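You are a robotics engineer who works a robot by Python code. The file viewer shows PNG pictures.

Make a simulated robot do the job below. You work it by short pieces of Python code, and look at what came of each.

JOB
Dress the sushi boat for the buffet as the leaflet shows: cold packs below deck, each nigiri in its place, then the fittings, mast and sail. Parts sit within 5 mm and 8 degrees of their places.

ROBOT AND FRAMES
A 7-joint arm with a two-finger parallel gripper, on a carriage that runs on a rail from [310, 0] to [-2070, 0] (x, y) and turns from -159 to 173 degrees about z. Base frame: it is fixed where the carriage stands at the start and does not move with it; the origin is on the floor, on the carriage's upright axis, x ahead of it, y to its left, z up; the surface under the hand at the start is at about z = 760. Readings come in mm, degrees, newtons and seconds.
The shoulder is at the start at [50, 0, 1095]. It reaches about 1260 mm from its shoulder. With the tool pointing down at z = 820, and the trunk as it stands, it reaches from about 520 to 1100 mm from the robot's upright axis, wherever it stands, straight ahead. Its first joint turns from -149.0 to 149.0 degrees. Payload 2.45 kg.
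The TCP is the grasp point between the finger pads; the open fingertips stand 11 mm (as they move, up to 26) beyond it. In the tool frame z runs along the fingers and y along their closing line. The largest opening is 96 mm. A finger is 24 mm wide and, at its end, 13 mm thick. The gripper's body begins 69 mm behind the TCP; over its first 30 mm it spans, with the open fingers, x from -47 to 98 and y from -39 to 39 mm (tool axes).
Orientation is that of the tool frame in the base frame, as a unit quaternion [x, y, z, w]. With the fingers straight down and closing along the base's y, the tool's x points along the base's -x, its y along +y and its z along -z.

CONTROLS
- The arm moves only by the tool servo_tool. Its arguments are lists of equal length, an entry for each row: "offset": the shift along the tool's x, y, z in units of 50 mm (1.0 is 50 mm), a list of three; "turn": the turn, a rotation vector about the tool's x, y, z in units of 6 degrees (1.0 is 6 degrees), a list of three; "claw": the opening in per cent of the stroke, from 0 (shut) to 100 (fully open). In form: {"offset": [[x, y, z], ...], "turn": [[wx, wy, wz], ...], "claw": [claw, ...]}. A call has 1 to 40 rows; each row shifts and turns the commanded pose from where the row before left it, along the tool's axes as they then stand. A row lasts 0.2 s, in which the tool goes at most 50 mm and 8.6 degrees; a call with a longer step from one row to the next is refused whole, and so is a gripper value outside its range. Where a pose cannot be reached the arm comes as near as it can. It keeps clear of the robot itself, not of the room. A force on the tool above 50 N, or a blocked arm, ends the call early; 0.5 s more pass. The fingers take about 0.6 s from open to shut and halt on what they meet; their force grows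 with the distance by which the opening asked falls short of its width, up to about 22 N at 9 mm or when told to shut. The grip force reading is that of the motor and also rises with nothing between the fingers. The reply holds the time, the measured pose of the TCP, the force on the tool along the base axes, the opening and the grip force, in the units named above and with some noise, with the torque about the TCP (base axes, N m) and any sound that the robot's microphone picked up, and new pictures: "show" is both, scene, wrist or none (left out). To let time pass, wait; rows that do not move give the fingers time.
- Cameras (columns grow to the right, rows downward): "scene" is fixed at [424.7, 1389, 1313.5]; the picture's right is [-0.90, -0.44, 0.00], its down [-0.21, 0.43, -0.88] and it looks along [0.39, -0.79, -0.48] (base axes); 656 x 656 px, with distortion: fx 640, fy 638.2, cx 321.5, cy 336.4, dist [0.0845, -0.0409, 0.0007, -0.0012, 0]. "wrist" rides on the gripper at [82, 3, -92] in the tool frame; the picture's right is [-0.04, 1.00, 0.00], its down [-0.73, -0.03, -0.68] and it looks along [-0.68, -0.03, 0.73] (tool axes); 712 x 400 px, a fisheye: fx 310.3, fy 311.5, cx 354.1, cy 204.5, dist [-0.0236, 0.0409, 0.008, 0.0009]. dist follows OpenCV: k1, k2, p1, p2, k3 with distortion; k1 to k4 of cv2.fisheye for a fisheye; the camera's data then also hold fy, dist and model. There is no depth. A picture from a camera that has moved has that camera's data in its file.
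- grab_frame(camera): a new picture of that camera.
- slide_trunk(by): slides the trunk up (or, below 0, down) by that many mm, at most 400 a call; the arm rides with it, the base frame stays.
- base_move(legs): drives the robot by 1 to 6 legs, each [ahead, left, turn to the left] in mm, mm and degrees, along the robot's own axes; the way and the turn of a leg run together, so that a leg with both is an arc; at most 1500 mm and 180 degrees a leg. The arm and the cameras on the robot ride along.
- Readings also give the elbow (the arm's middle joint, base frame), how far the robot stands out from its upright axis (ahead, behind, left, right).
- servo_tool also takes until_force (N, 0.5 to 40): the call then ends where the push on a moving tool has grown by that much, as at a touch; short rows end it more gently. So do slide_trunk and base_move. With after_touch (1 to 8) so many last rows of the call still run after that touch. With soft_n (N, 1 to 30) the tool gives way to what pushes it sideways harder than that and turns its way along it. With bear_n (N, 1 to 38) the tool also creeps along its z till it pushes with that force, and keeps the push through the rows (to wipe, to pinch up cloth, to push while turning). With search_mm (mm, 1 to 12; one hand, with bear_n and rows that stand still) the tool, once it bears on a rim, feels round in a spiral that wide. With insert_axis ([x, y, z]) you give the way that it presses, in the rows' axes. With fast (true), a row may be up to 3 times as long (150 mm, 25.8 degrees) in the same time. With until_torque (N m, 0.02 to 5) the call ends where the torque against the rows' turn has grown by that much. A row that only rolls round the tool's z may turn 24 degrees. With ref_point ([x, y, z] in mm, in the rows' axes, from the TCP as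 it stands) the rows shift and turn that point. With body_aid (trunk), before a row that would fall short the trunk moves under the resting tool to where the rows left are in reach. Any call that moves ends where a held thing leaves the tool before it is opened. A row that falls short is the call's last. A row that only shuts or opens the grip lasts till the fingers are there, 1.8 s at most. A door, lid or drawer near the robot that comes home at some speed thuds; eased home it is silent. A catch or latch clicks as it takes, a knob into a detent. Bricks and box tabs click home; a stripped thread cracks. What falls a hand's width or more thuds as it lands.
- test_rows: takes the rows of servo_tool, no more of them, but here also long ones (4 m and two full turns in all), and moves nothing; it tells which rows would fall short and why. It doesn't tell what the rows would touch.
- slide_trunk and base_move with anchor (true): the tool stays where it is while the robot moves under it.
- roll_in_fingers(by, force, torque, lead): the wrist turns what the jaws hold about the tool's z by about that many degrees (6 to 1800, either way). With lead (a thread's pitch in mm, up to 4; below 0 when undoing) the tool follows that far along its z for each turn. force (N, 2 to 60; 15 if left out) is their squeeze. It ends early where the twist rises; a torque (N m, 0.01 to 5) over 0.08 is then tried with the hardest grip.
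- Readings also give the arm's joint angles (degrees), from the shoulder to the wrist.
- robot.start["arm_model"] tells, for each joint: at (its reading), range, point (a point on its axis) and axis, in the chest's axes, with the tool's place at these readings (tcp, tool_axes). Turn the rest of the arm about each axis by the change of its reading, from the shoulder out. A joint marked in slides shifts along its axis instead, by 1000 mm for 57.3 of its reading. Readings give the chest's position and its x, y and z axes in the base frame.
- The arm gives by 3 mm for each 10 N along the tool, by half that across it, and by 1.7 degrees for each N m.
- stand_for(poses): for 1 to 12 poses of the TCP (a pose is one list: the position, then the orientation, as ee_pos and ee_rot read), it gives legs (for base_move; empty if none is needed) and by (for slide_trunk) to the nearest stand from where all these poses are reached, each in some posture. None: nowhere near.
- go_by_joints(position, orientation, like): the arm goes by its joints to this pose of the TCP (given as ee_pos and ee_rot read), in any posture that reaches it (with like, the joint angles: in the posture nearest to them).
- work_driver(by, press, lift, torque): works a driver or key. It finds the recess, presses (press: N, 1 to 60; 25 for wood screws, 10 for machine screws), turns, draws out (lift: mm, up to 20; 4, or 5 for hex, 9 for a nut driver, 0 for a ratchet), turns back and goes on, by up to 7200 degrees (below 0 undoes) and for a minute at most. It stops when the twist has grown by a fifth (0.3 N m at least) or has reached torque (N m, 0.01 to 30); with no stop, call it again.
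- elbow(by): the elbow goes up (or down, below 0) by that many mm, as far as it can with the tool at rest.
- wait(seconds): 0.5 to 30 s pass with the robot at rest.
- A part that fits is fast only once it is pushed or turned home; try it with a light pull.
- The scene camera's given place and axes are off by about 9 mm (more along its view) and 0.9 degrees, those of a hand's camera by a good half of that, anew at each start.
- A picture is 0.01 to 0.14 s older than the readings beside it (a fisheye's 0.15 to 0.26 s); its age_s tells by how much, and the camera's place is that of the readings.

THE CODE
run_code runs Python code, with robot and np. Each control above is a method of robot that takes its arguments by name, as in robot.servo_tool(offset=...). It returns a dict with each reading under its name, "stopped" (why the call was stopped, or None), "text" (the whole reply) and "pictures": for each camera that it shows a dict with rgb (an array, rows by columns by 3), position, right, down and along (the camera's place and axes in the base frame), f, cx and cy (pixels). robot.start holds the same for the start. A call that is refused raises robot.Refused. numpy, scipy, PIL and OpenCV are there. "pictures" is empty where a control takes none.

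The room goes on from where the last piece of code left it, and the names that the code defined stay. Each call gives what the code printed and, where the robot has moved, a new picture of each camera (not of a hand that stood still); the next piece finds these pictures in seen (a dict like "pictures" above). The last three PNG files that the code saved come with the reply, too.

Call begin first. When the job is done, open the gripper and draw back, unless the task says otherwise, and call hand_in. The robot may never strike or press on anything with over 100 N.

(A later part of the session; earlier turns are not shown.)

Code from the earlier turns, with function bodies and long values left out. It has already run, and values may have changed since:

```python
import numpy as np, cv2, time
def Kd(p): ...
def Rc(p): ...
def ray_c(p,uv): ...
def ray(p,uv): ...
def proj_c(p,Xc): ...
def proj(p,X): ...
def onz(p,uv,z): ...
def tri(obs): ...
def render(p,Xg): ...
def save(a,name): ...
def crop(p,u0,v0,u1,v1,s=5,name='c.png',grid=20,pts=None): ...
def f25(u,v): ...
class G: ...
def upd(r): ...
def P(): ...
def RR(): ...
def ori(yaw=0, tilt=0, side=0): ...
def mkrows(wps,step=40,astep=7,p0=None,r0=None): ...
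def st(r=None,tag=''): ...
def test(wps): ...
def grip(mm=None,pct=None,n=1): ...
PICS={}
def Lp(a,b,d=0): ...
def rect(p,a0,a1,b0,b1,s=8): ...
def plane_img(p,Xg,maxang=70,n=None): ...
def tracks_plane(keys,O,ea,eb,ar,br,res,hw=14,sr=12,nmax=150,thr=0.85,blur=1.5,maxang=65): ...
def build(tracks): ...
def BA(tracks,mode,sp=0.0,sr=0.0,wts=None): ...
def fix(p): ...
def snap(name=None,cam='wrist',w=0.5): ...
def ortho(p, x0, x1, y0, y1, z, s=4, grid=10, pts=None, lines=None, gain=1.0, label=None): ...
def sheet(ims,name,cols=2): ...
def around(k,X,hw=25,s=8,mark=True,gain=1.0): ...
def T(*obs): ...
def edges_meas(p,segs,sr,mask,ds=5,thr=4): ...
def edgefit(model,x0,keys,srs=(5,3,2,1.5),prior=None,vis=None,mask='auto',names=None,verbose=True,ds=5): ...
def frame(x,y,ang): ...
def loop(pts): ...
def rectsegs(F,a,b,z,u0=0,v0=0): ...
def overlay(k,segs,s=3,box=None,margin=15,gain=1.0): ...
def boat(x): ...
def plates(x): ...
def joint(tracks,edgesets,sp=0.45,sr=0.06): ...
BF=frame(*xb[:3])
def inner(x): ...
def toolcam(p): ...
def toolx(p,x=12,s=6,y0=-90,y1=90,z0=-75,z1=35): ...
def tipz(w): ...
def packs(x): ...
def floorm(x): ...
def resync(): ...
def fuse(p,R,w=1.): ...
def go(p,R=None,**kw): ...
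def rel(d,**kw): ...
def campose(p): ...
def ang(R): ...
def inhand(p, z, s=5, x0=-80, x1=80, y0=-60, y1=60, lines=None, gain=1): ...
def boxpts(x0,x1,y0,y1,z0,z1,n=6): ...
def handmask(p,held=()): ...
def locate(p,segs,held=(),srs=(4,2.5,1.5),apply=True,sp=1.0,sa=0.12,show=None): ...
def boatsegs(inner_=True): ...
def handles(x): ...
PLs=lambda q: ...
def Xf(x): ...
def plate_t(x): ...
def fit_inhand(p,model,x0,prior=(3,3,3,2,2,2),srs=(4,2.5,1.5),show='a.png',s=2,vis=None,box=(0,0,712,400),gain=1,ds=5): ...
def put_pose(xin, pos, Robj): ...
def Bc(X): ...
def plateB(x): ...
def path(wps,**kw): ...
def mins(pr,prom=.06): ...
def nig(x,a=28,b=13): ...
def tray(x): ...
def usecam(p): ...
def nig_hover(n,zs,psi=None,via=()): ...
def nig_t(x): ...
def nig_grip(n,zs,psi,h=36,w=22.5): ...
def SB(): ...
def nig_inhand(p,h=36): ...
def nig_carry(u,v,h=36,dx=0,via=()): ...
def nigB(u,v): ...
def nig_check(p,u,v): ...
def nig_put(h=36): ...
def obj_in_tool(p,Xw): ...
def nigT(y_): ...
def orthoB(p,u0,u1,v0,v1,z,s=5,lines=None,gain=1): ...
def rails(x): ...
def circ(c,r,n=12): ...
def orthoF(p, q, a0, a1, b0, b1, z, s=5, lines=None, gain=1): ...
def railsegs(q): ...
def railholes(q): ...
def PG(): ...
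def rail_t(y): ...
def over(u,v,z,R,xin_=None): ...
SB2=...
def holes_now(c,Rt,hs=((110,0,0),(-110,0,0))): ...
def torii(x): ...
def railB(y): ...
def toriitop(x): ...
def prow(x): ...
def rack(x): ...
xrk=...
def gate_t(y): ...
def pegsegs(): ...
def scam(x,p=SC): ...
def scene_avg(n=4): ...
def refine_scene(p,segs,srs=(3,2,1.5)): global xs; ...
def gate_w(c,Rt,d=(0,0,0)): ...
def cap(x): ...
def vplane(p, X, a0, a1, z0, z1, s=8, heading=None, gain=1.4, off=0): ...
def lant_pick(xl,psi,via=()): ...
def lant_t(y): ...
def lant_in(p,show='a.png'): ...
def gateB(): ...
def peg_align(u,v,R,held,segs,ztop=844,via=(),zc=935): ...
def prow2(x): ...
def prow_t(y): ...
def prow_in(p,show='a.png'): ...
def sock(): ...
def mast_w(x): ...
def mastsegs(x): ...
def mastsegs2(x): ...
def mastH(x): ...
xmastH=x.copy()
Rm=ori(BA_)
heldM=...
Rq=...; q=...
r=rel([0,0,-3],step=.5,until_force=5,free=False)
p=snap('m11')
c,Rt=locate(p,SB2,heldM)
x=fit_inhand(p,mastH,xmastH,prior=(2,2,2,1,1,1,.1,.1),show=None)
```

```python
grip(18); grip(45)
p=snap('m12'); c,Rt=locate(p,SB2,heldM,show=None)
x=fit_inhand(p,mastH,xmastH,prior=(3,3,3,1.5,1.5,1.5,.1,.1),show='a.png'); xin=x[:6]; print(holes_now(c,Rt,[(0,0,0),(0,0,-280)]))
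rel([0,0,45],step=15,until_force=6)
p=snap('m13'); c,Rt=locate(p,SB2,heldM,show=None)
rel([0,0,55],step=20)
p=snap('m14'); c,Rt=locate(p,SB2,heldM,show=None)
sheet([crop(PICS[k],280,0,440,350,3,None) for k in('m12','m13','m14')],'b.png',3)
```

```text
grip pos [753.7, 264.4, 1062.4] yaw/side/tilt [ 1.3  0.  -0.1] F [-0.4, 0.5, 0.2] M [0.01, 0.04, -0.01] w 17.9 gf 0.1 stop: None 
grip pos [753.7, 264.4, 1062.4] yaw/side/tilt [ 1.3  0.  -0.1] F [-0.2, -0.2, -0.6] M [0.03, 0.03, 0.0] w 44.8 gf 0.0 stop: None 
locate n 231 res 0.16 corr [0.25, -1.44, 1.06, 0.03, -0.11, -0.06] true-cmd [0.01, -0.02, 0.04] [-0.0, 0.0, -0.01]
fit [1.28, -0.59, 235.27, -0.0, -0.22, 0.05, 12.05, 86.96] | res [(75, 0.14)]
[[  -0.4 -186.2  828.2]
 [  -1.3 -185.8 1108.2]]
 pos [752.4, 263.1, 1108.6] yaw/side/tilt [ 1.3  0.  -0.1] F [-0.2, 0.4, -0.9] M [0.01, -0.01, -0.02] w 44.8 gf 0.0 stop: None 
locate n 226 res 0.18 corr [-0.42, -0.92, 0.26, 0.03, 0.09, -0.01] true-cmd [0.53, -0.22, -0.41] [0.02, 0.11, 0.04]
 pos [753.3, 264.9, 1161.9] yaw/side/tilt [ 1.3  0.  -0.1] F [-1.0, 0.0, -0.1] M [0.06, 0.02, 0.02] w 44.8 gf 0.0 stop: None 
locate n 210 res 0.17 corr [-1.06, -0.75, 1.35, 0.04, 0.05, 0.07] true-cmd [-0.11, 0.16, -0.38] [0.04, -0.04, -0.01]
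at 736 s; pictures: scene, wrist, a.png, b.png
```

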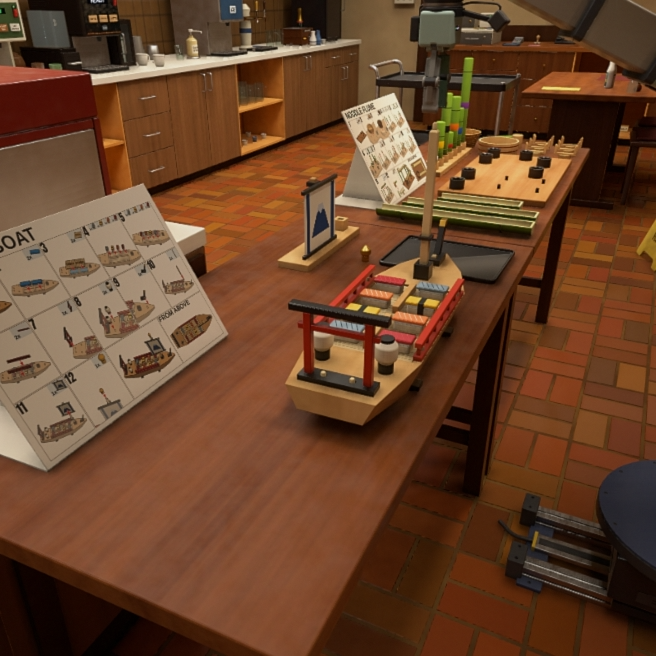

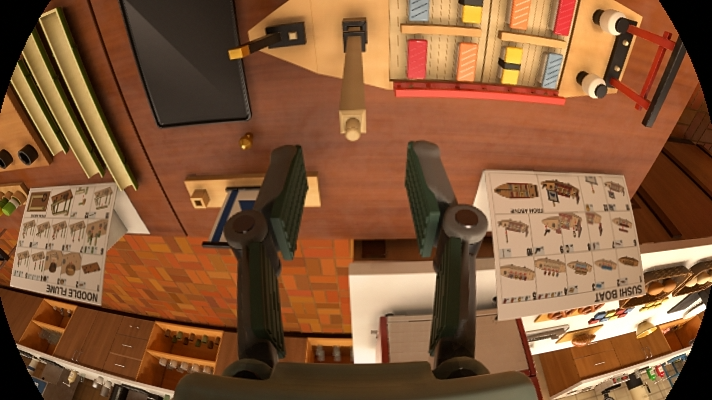

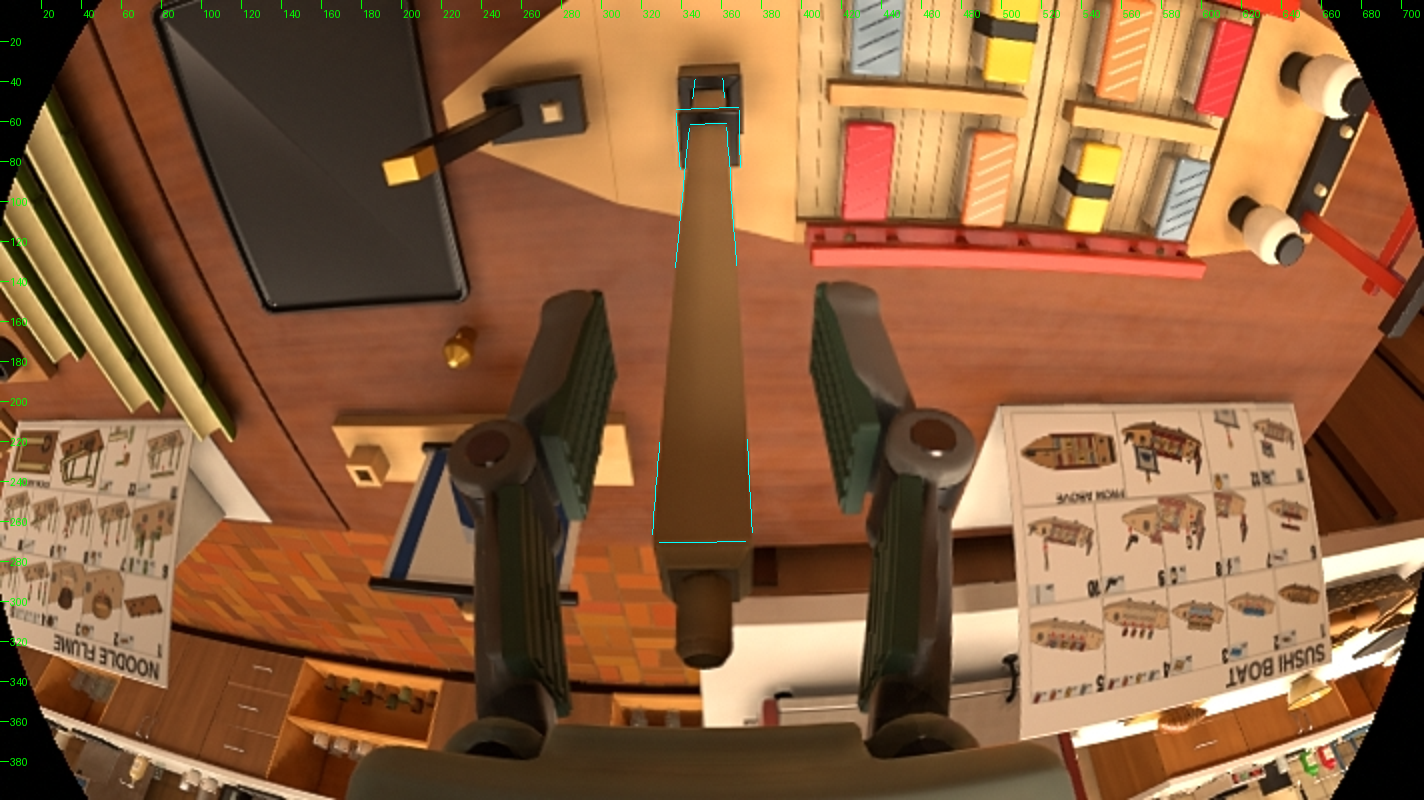

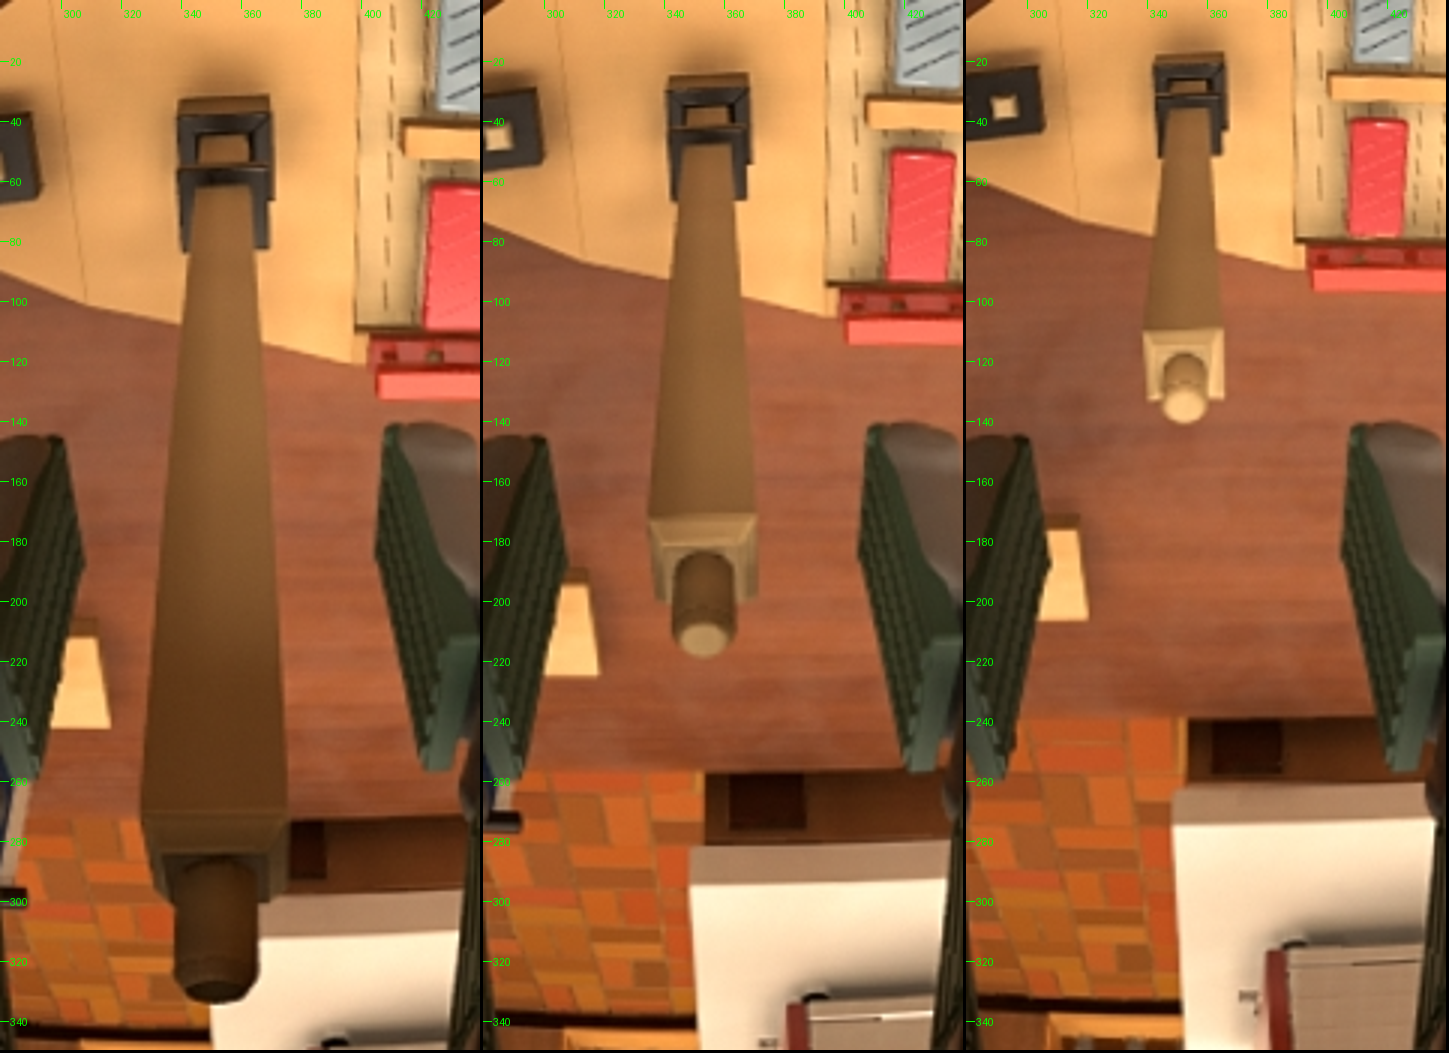

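```python
for j in robot.start['arm_model']['joints'] if 'joints' in robot.start['arm_model'] else []: print(j)
print({k:v for k,v in G.last.items() if k not in('text','pictures')})
path([([860,190,1165],None),([1000,100,1110],ori(0)),([1075,75,1040],ori(0))],step=30,claw=60/96*100)
p=snap('S0'); locate(p,rack(xrk),show='a.png')
go([1090,75,990],ori(0),step=20)
p=snap('S1'); locate(p,rack(xrk))
sheet([crop(PICS[k],200,0,520,260,3,None,gain=1) if False else crop(PICS[k],200,0,520,260,3,None) for k in('S0','S1')],'b.png',2)
```

```text
{'stopped': None, 'time': 736.0, 'ee_pos': [753.2, 264.9, 1162.1], 'ee_rot': [-0.011, 1.0, 0.0, -0.001], 'force': [-0.5, -0.3, 0.3], 'mean force': [0.18, -0.4, -0.02], 'moment': [-0.01, 0.0, 0.0], 'grip_width': 44.8, 'gripper_force': 0.0, 'joint angles': [-25.2, 114.3, 6.6, 6.6, 0.0, -114.5, 23.6], 'elbow': [671.5, 228.0, 1337.9], 'trunk travel left (down, up)': [-600.0, 110.0], 'robot x, y, heading': [135.2, 0.4, -0.3], 'stands out': [668.0, 2414.0, 323.0, 218.0], 'chest position': [133.8, -0.2, 1095.9], 'chest axes': [[1.0, -0.004, 0.0], [0.004, 1.0, 0.0], [0.0, 0.0, 1.0]]}
 pos [1075.4, 77.8, 1039.0] yaw/side/tilt [ 0.5  0.  -0. ] F [-0.6, 0.0, 0.3] M [-0.02, -0.02, 0.03] w 59.7 gf 0.0 stop: None 
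locate n 56 res 0.2 corr [-0.61, -0.38, -0.5, -0.0, 0.03, -0.06] true-cmd [0.1, 0.75, 0.08] [-0.03, 0.01, -0.1]
 pos [1089.5, 72.8, 989.7] yaw/side/tilt [-0.2  0.  -0. ] F [-0.1, -0.6, 0.1] M [0.02, 0.01, -0.01] w 59.7 gf 0.1 stop: None 
locate n 60 res 0.13 corr [0.95, -0.48, -0.21, -0.02, -0.06, -0.01] true-cmd [-0.18, -0.93, 0.28] [-0.03, -0.05, -0.08]
at 742 s; pictures: scene, wrist, a.png, b.png
```

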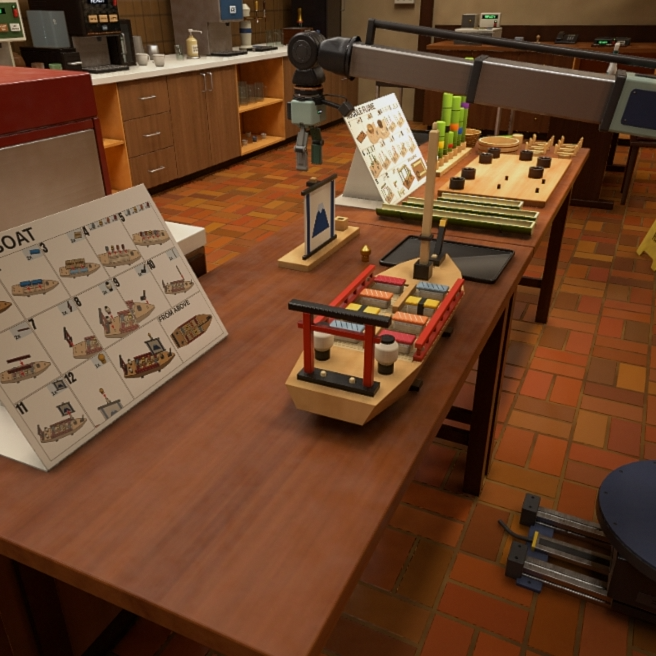

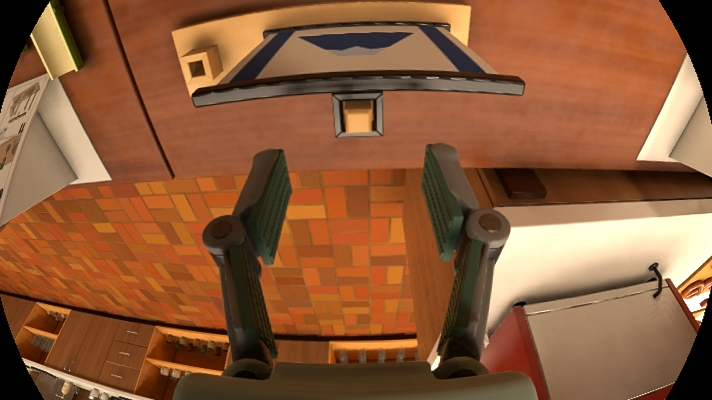

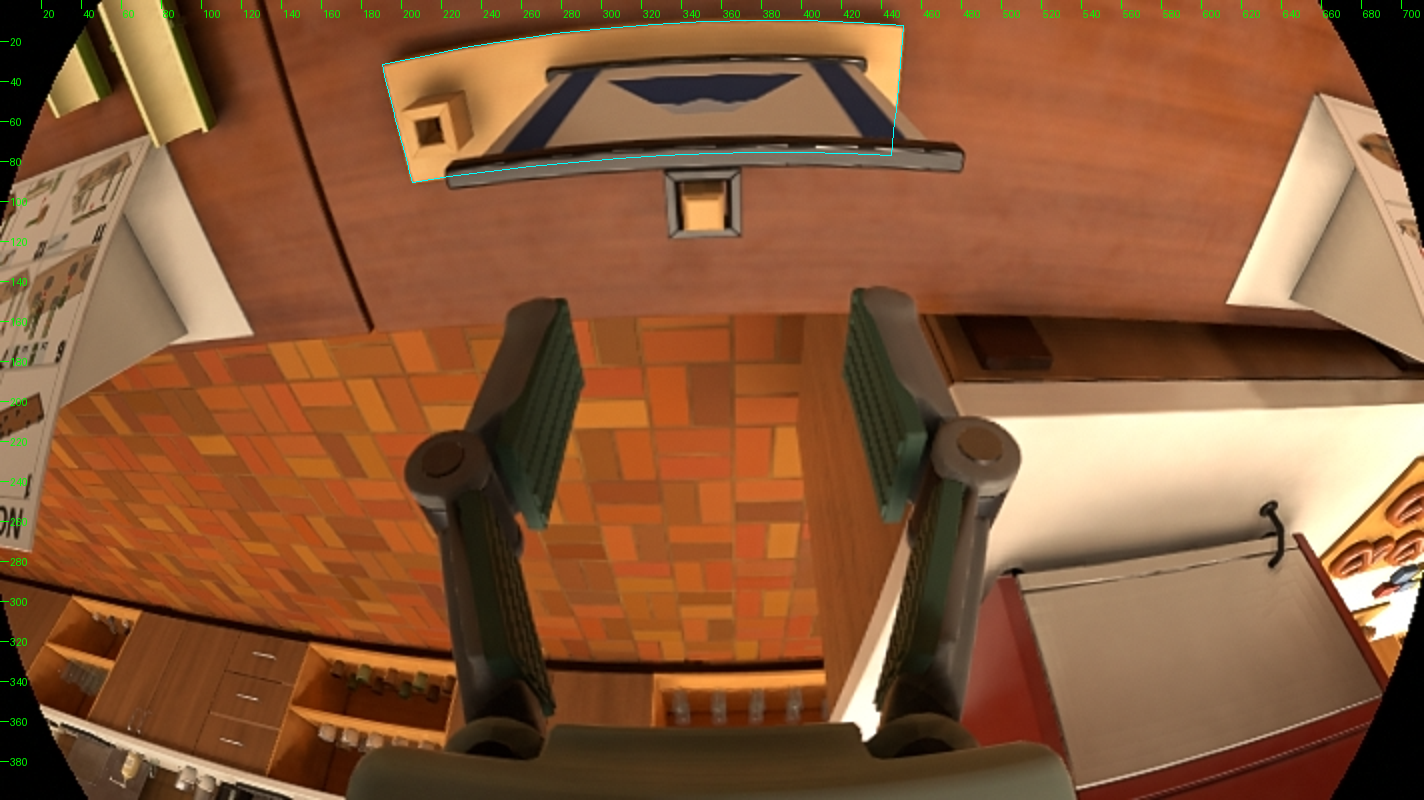

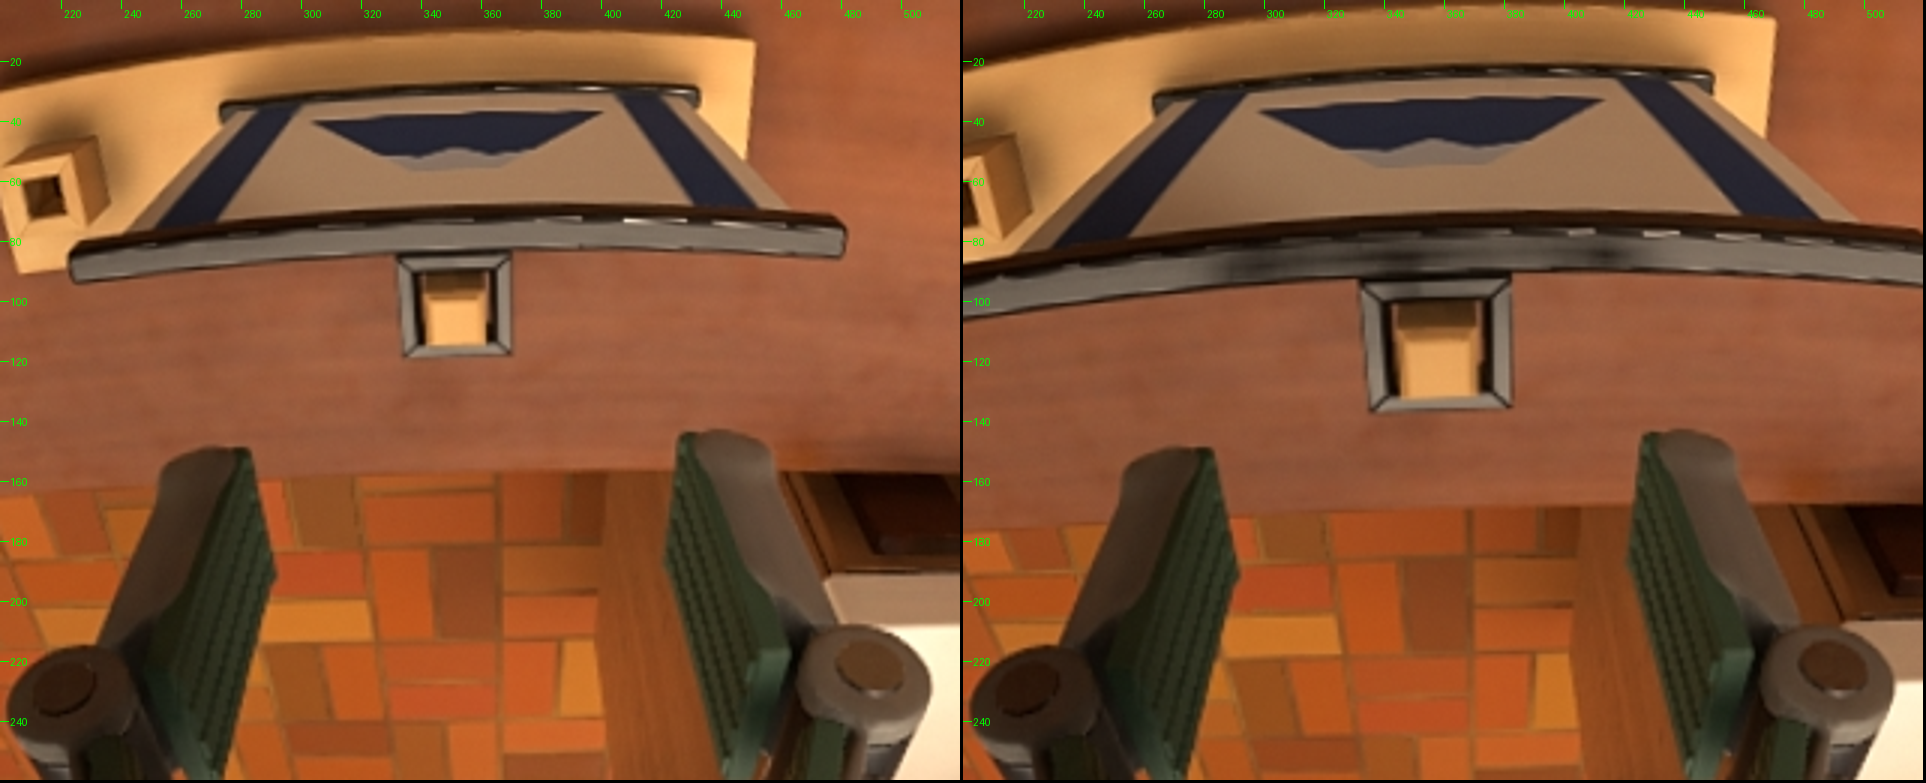

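```python
am=robot.start['arm_model']
print(am if len(str(am))<3000 else list(am.keys()))
M0=BF(0,-185.2,0)
for yaw in(0,90,-90,180):
    poses=[[1081,75,945]+ori(yaw).as_quat().tolist(),[1081,75,1130]+ori(yaw).as_quat().tolist(),[M0[0],M0[1],1305]+ori(yaw).as_quat().tolist(),[M0[0],M0[1],1080]+ori(yaw).as_quat().tolist()]
    for ps in(poses,poses[2:]):
        r=robot.stand_for(poses=ps); print(yaw,r['text'])
```

```text
{'at': [-28.77, 107.57, 6.32, 10.41, 0.0, -107.57, 28.77], 'range': [[-147.0, 147.0], [38.0, 138.0], [0.0, 17.0], [0.0, 17.0], [-164.0, 164.0], [-115.0, 115.0], [-172.0, 172.0]], 'point': [[50.0, 0.0, -130.0], [50.0, 0.0, 0.0], [426.3, 206.6, 135.9], [594.8, 299.2, 196.8], [594.8, 299.2, 196.8], [678.4, 345.0, 227.0], [678.4, 345.0, 162.0]], 'axis': [[0.0, 0.0, -1.0], [0.4813, -0.8766, 0.0], [0.8357, 0.4589, 0.3019], [0.8357, 0.4589, 0.3019], [0.8357, 0.4589, 0.3019], [0.4813, -0.8766, 0.0], [0.0001, 0.0, -1.0]], 'slides': [False, False, True, True, False, False, False], 'tcp': [678.4, 345.0, 10.4], 'tool_axes': [[-1.0, 0.0001, -0.0001], [0.0001, 1.0, 0.0], [0.0001, 0.0, -1.0]]}
0 legs: [[0.0, 0.0, -90.0]]
by: 100.0
0 legs: [[-78.9, -0.6, 0.0]]
by: 100.0
90 legs: [[0.0, 0.0, -90.0]]
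by: 100.0
90 legs: [[-78.9, -0.6, 0.0]]
by: 100.0
-90 legs: [[0.0, 0.0, -90.0]]
by: 100.0
-90 legs: [[-78.9, -0.6, 0.0]]
by: 100.0
180 legs: [[0.0, 0.0, -90.0]]
by: 100.0
180 legs: [[-78.9, -0.6, 0.0]]
by: 100.0
at 742 s; pictures: scene, wrist
```

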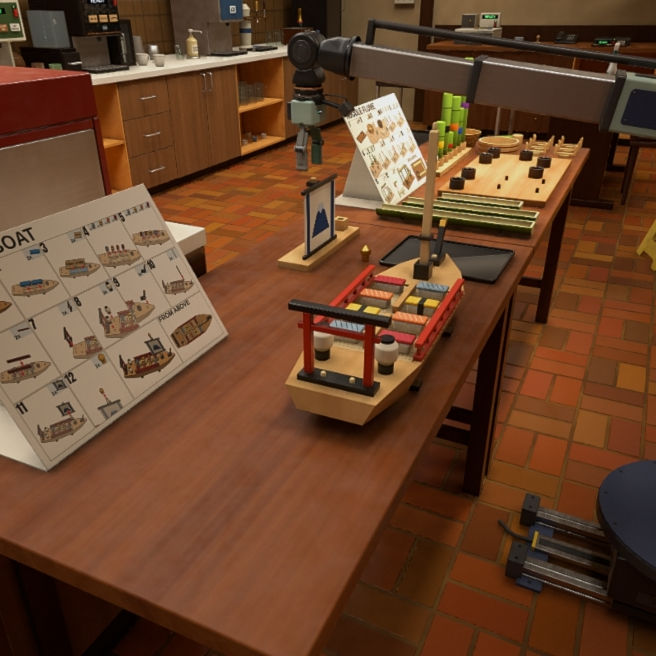

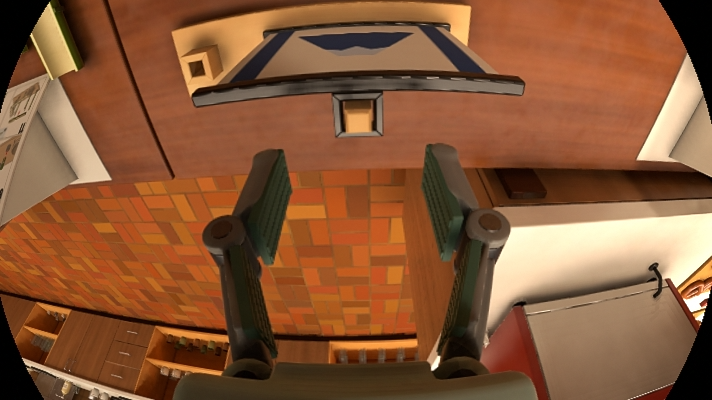

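```python
path([([1085,75,1020],None),([1078,75,1020],ori(90))],step=20)
p=snap('S2'); locate(p,rack(xrk),show='a.png')
go([1125,60,990],ori(90),step=20)
p=snap('S3'); locate(p,rack(xrk))
go([1130,0,960],ori(90),step=20)
p=snap('S4'); locate(p,rack(xrk))
sheet([crop(PICS[k],240,0,560,260,3,None) for k in('S2','S3','S4')],'b.png',2)
```

```text
pos [1078.0, 74.2, 1019.9] yaw/side/tilt [90.   0.1  0.1] F [-0.3, -0.1, 0.6] M [-0.04, -0.01, -0.03] w 59.7 gf 0.1 stop: None 
locate n 36 res 0.12 corr [-1.15, -1.06, -0.57, -0.08, 0.07, 0.02] true-cmd [0.6, -1.11, 0.22] [0.06, 0.1, -0.09]
 pos [1123.9, 58.6, 990.8] yaw/side/tilt [89.9  0.2  0.2] F [0.3, 0.4, 0.1] M [0.0, -0.01, 0.01] w 59.7 gf 0.1 stop: None 
locate n 33 res 0.22 corr [-0.8, -0.73, -0.51, -0.05, 0.04, 0.02] true-cmd [-0.06, -0.2, -0.66] [0.08, 0.02, -0.02]
 pos [1129.5, 0.9, 961.1] yaw/side/tilt [89.8 -0.2 -0.2] F [0.6, 0.0, 0.6] M [0.0, -0.01, -0.01] w 59.7 gf 0.1 stop: None 
locate n 39 res 0.14 corr [-0.43, -0.06, -0.37, -0.01, 0.01, -0.0] true-cmd [0.87, 0.07, 0.41] [-0.21, -0.06, 0.01]
at 749 s; pictures: scene, wrist, a.png, b.png
```

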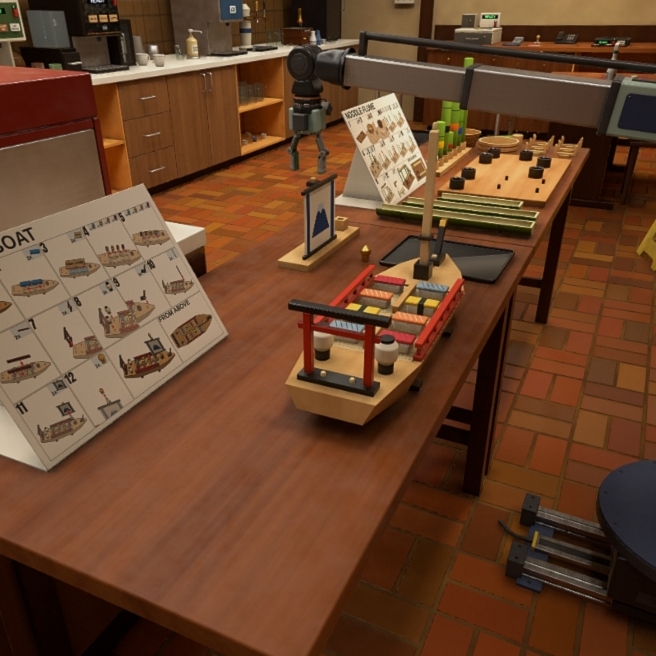

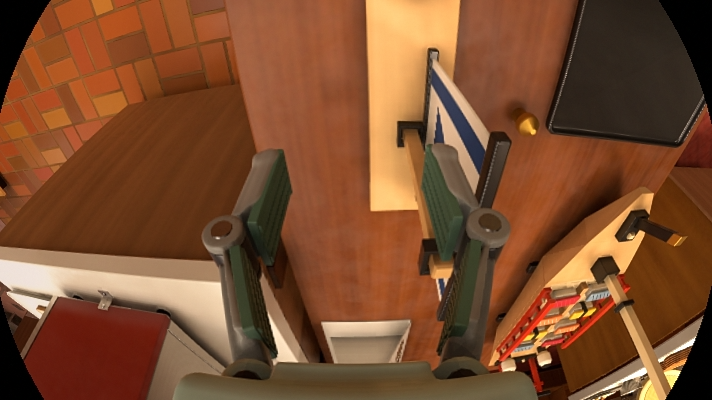

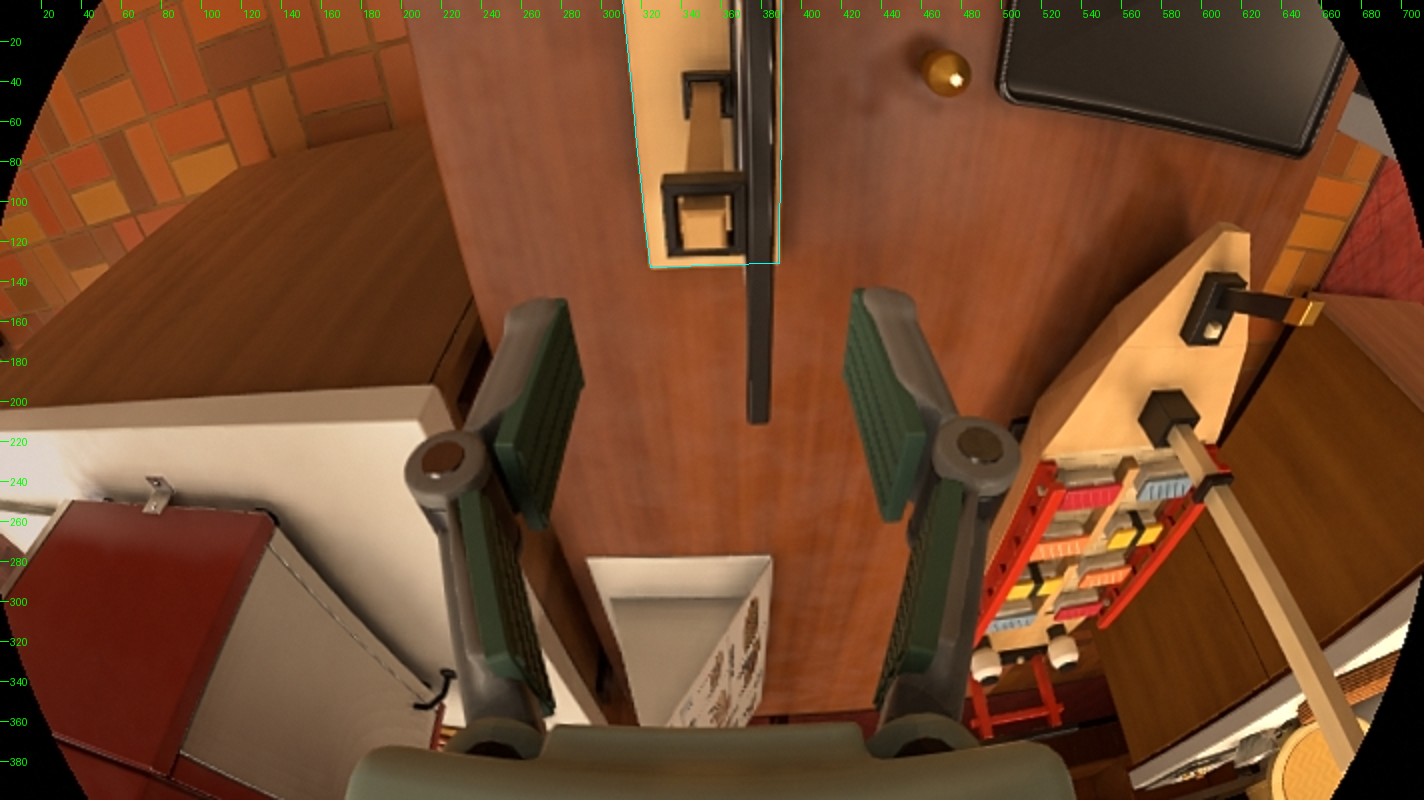

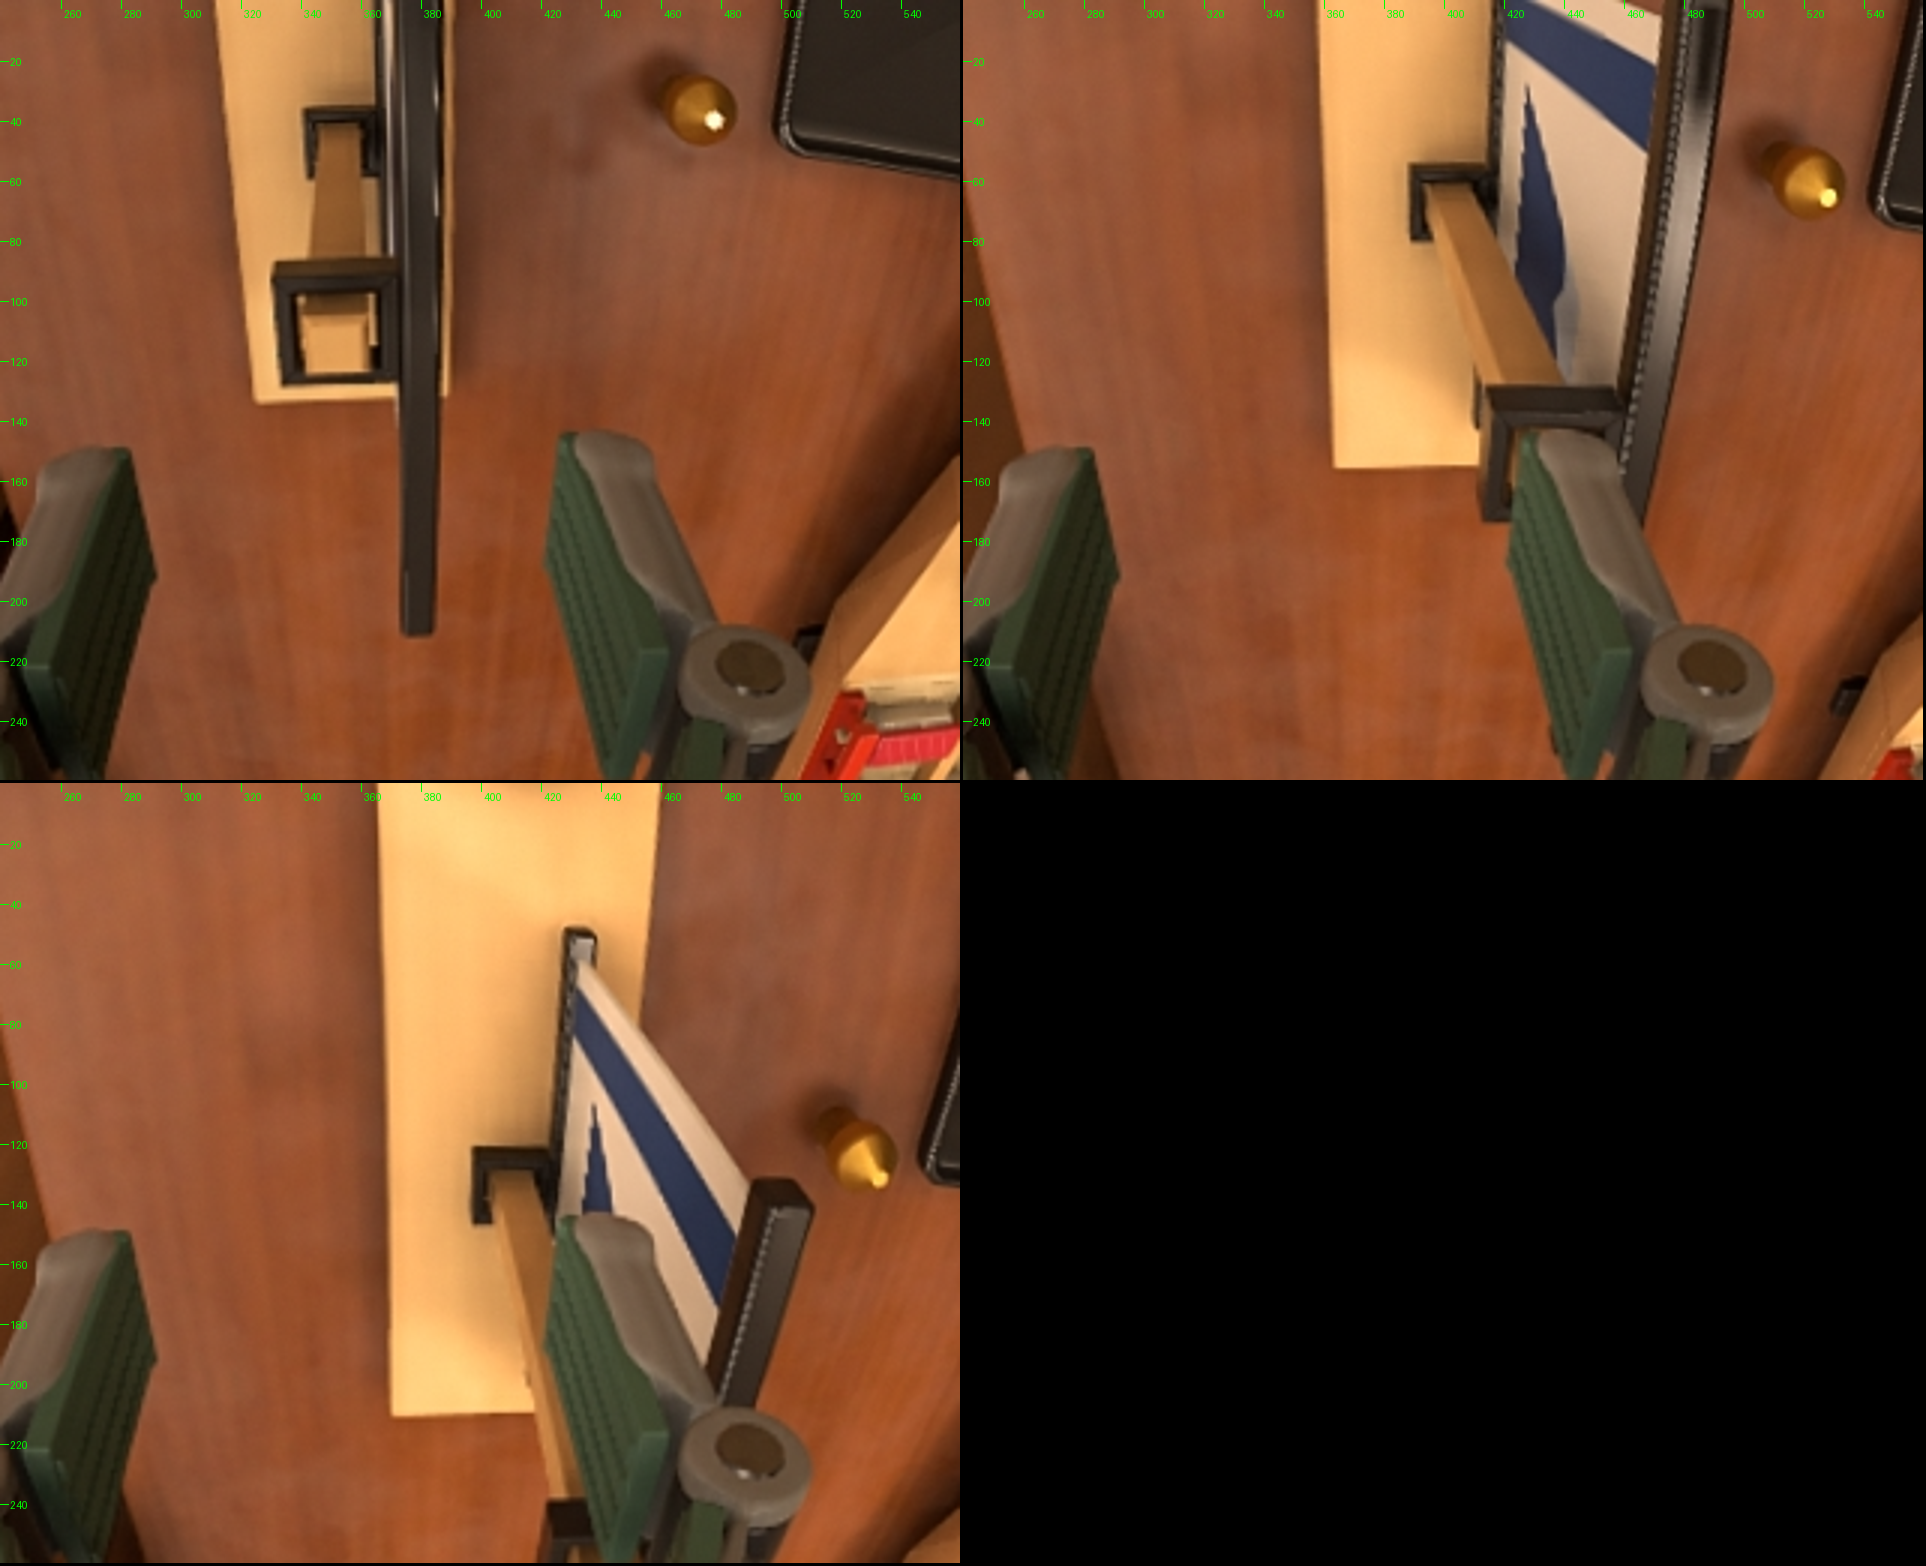

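```python
ims=[crop(PICS['S1'],325,70,395,145,10,None,10),crop(PICS['S2'],320,25,400,135,7,None,10),crop(PICS['S3'],380,45,480,180,6,None,10),crop(PICS['S4'],390,40,540,280,3,None,10)]
ims=[(255*(np.array(i)/255.)**(1/1.6)).astype(np.uint8) for i in ims]
sheet(ims,'a.png',2)
tipf=T(('S2',(477.5,39.3)),('S3',(528,65.3)),('S4',(532.5,131.5)))
print(list(PICS.keys())[:60])
```

```text
[952.2  60.3 797.5] [0.3 0.2 0.1]
['L0', 'L1', 'P5', 'P4', 'P3', 'P2', 'P6', 'P8', 'P9', 'P10', 'PA', 'PF', 'P12', 'A0', 'A1', 'A2', 'A3', 'A4', 'A5', 'A6', 'A7', 'A8', 'A9', 'A10', 'W0', 'K0', 'K1', 'K2', 'H0', 'H1', 'H2', 'H3', 'H4', 'K3', 'H5', 'K4', 'H6', 'H7', 'H8', 'D0', 'D1', 'D2', 'D3', 'D4', 'D5', 'D6', 'D7', 'D8', 'D9', 'D10', 'D11', 'D12', 'D13', 'D14', 'N0', 'N1', 'N2', 'N3', 'N4', 'N5']
at 749 s; pictures: a.png
```

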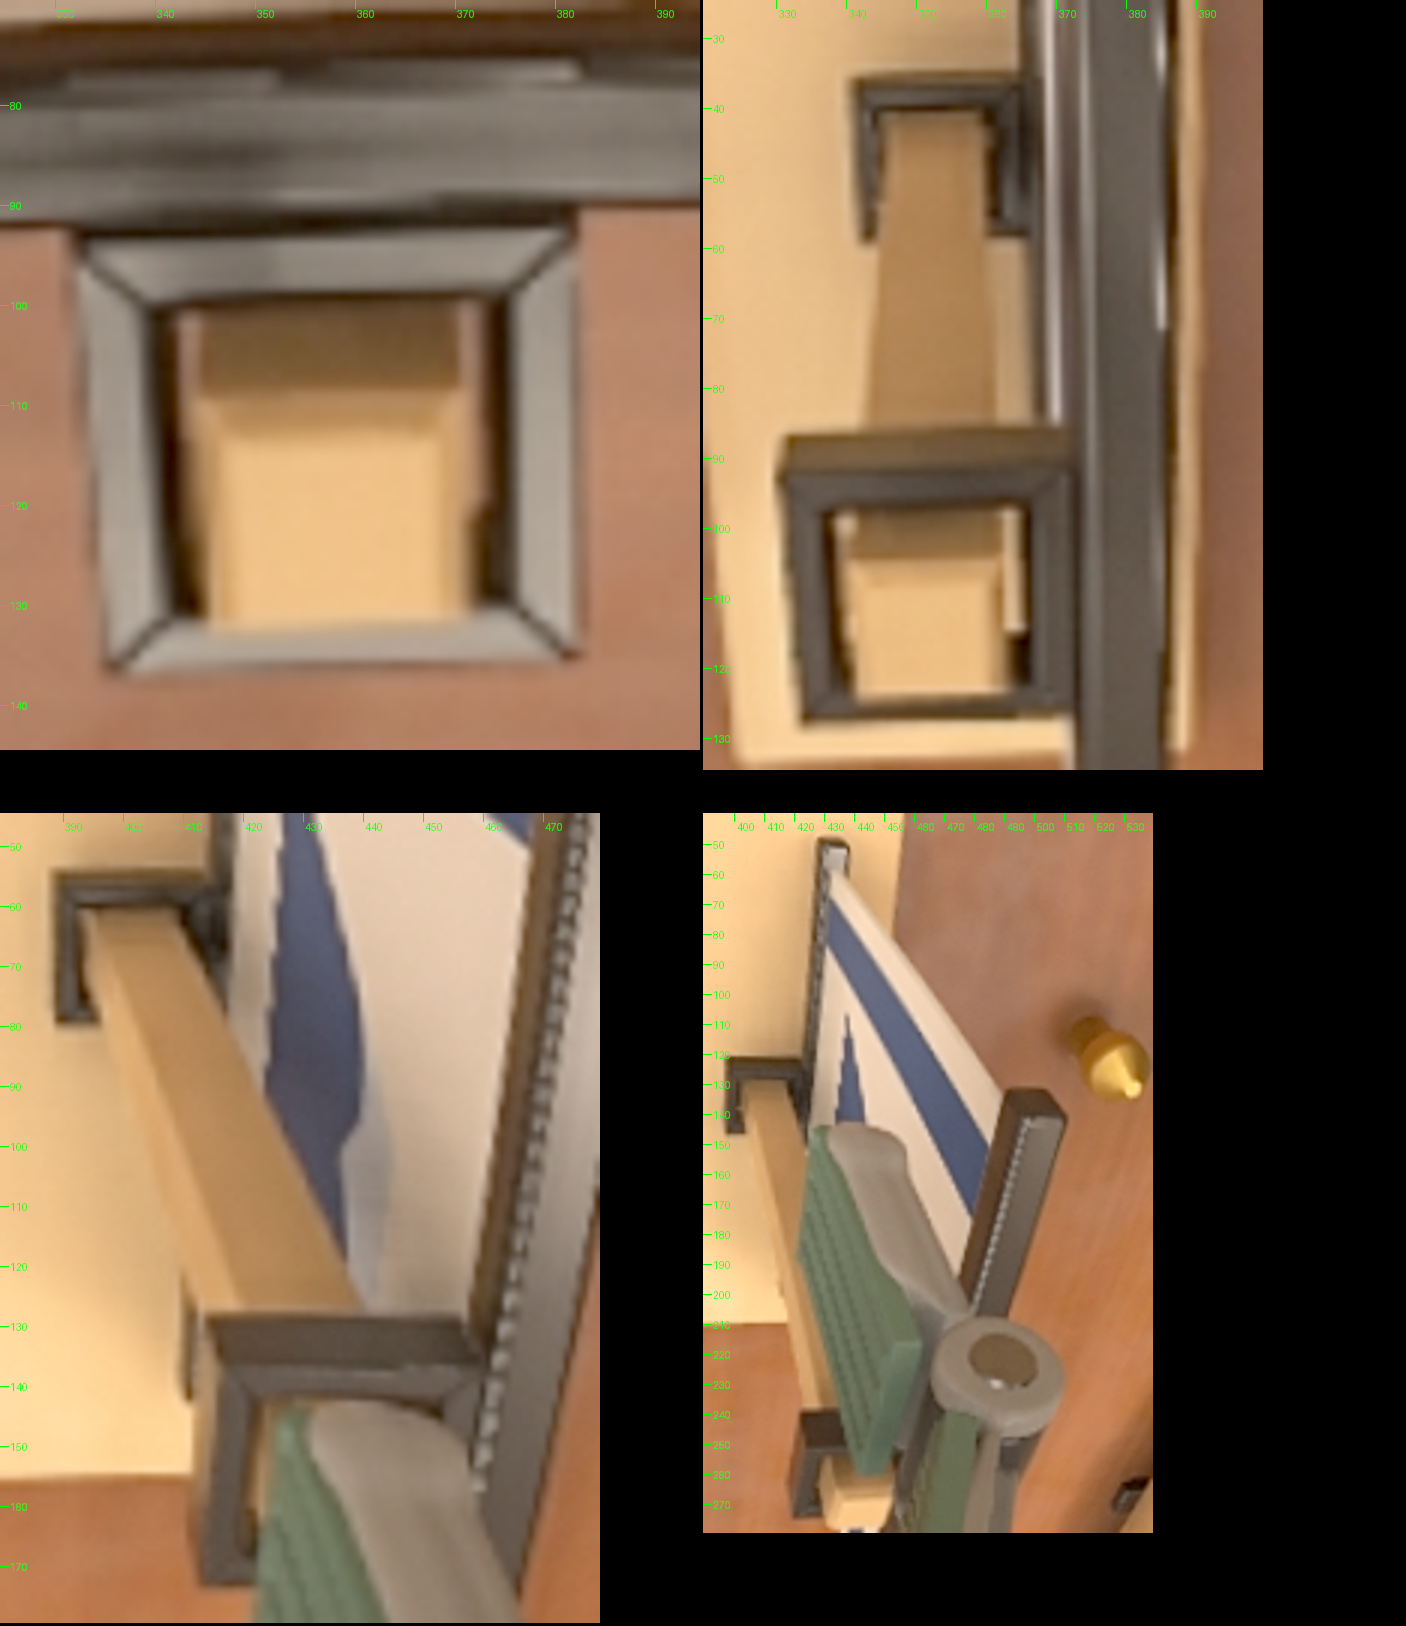

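```python
print('top ring top (+x,-y)'); T(('S1',(335.3,136.7)),('S2',(330.3,92.3)),('S3',(416,136.5)))
print('top ring top (+x,+y)'); T(('S1',(382.4,135.3)),('S2',(333.6,128.3)),('S3',(412.7,173)))
print('top ring top (-x,-y)'); T(('S1',(331.8,94)),('S2',(371.5,90.7)),('S3',(460,136)))
print('top ring bottom (+x,-y)'); T(('S2',(331.3,86.5)),('S3',(413,128)),('S4',(423,239)))
print('low ring bottom (+x,-y)'); T(('S2',(341,35.3)),('S3',(388,54)),('S4',(397,121)))
print('low ring top (+x,+y)'); T(('S2',(342,59.3)),('S3',(389,79.8)),('S4',(397,146.3)))
p=PICS['S1']
sheet([ortho(k,1050,1105,50,100,938,12,gain=1.5) for k in('S0','S1','S2','S3')],'a.png',2)
sheet([PICS[k]['rgb'] for k in('PA','PF','P12','P10')],'b.png',2)
```

```text
top ring top (+x,-y)
[1092.5   63.3  937.7] [0.1 0.2 0.2]
top ring top (+x,+y)
[1092.5   88.   937.6] [0.2 0.3 0.4]
top ring top (-x,-y)
[1068.1   63.3  937.4] [0.1 0.5 0.6]
top ring bottom (+x,-y)
[1092.3   63.4  928.1] [0.3 0.4 0.6]
low ring bottom (+x,-y)
[1092.5   63.5  777.2] [0.1 0.2 0.1]
low ring top (+x,+y)
[1092.4   88.4  785. ] [0.2 0.1 0.1]
at 749 s; pictures: a.png, b.png
```

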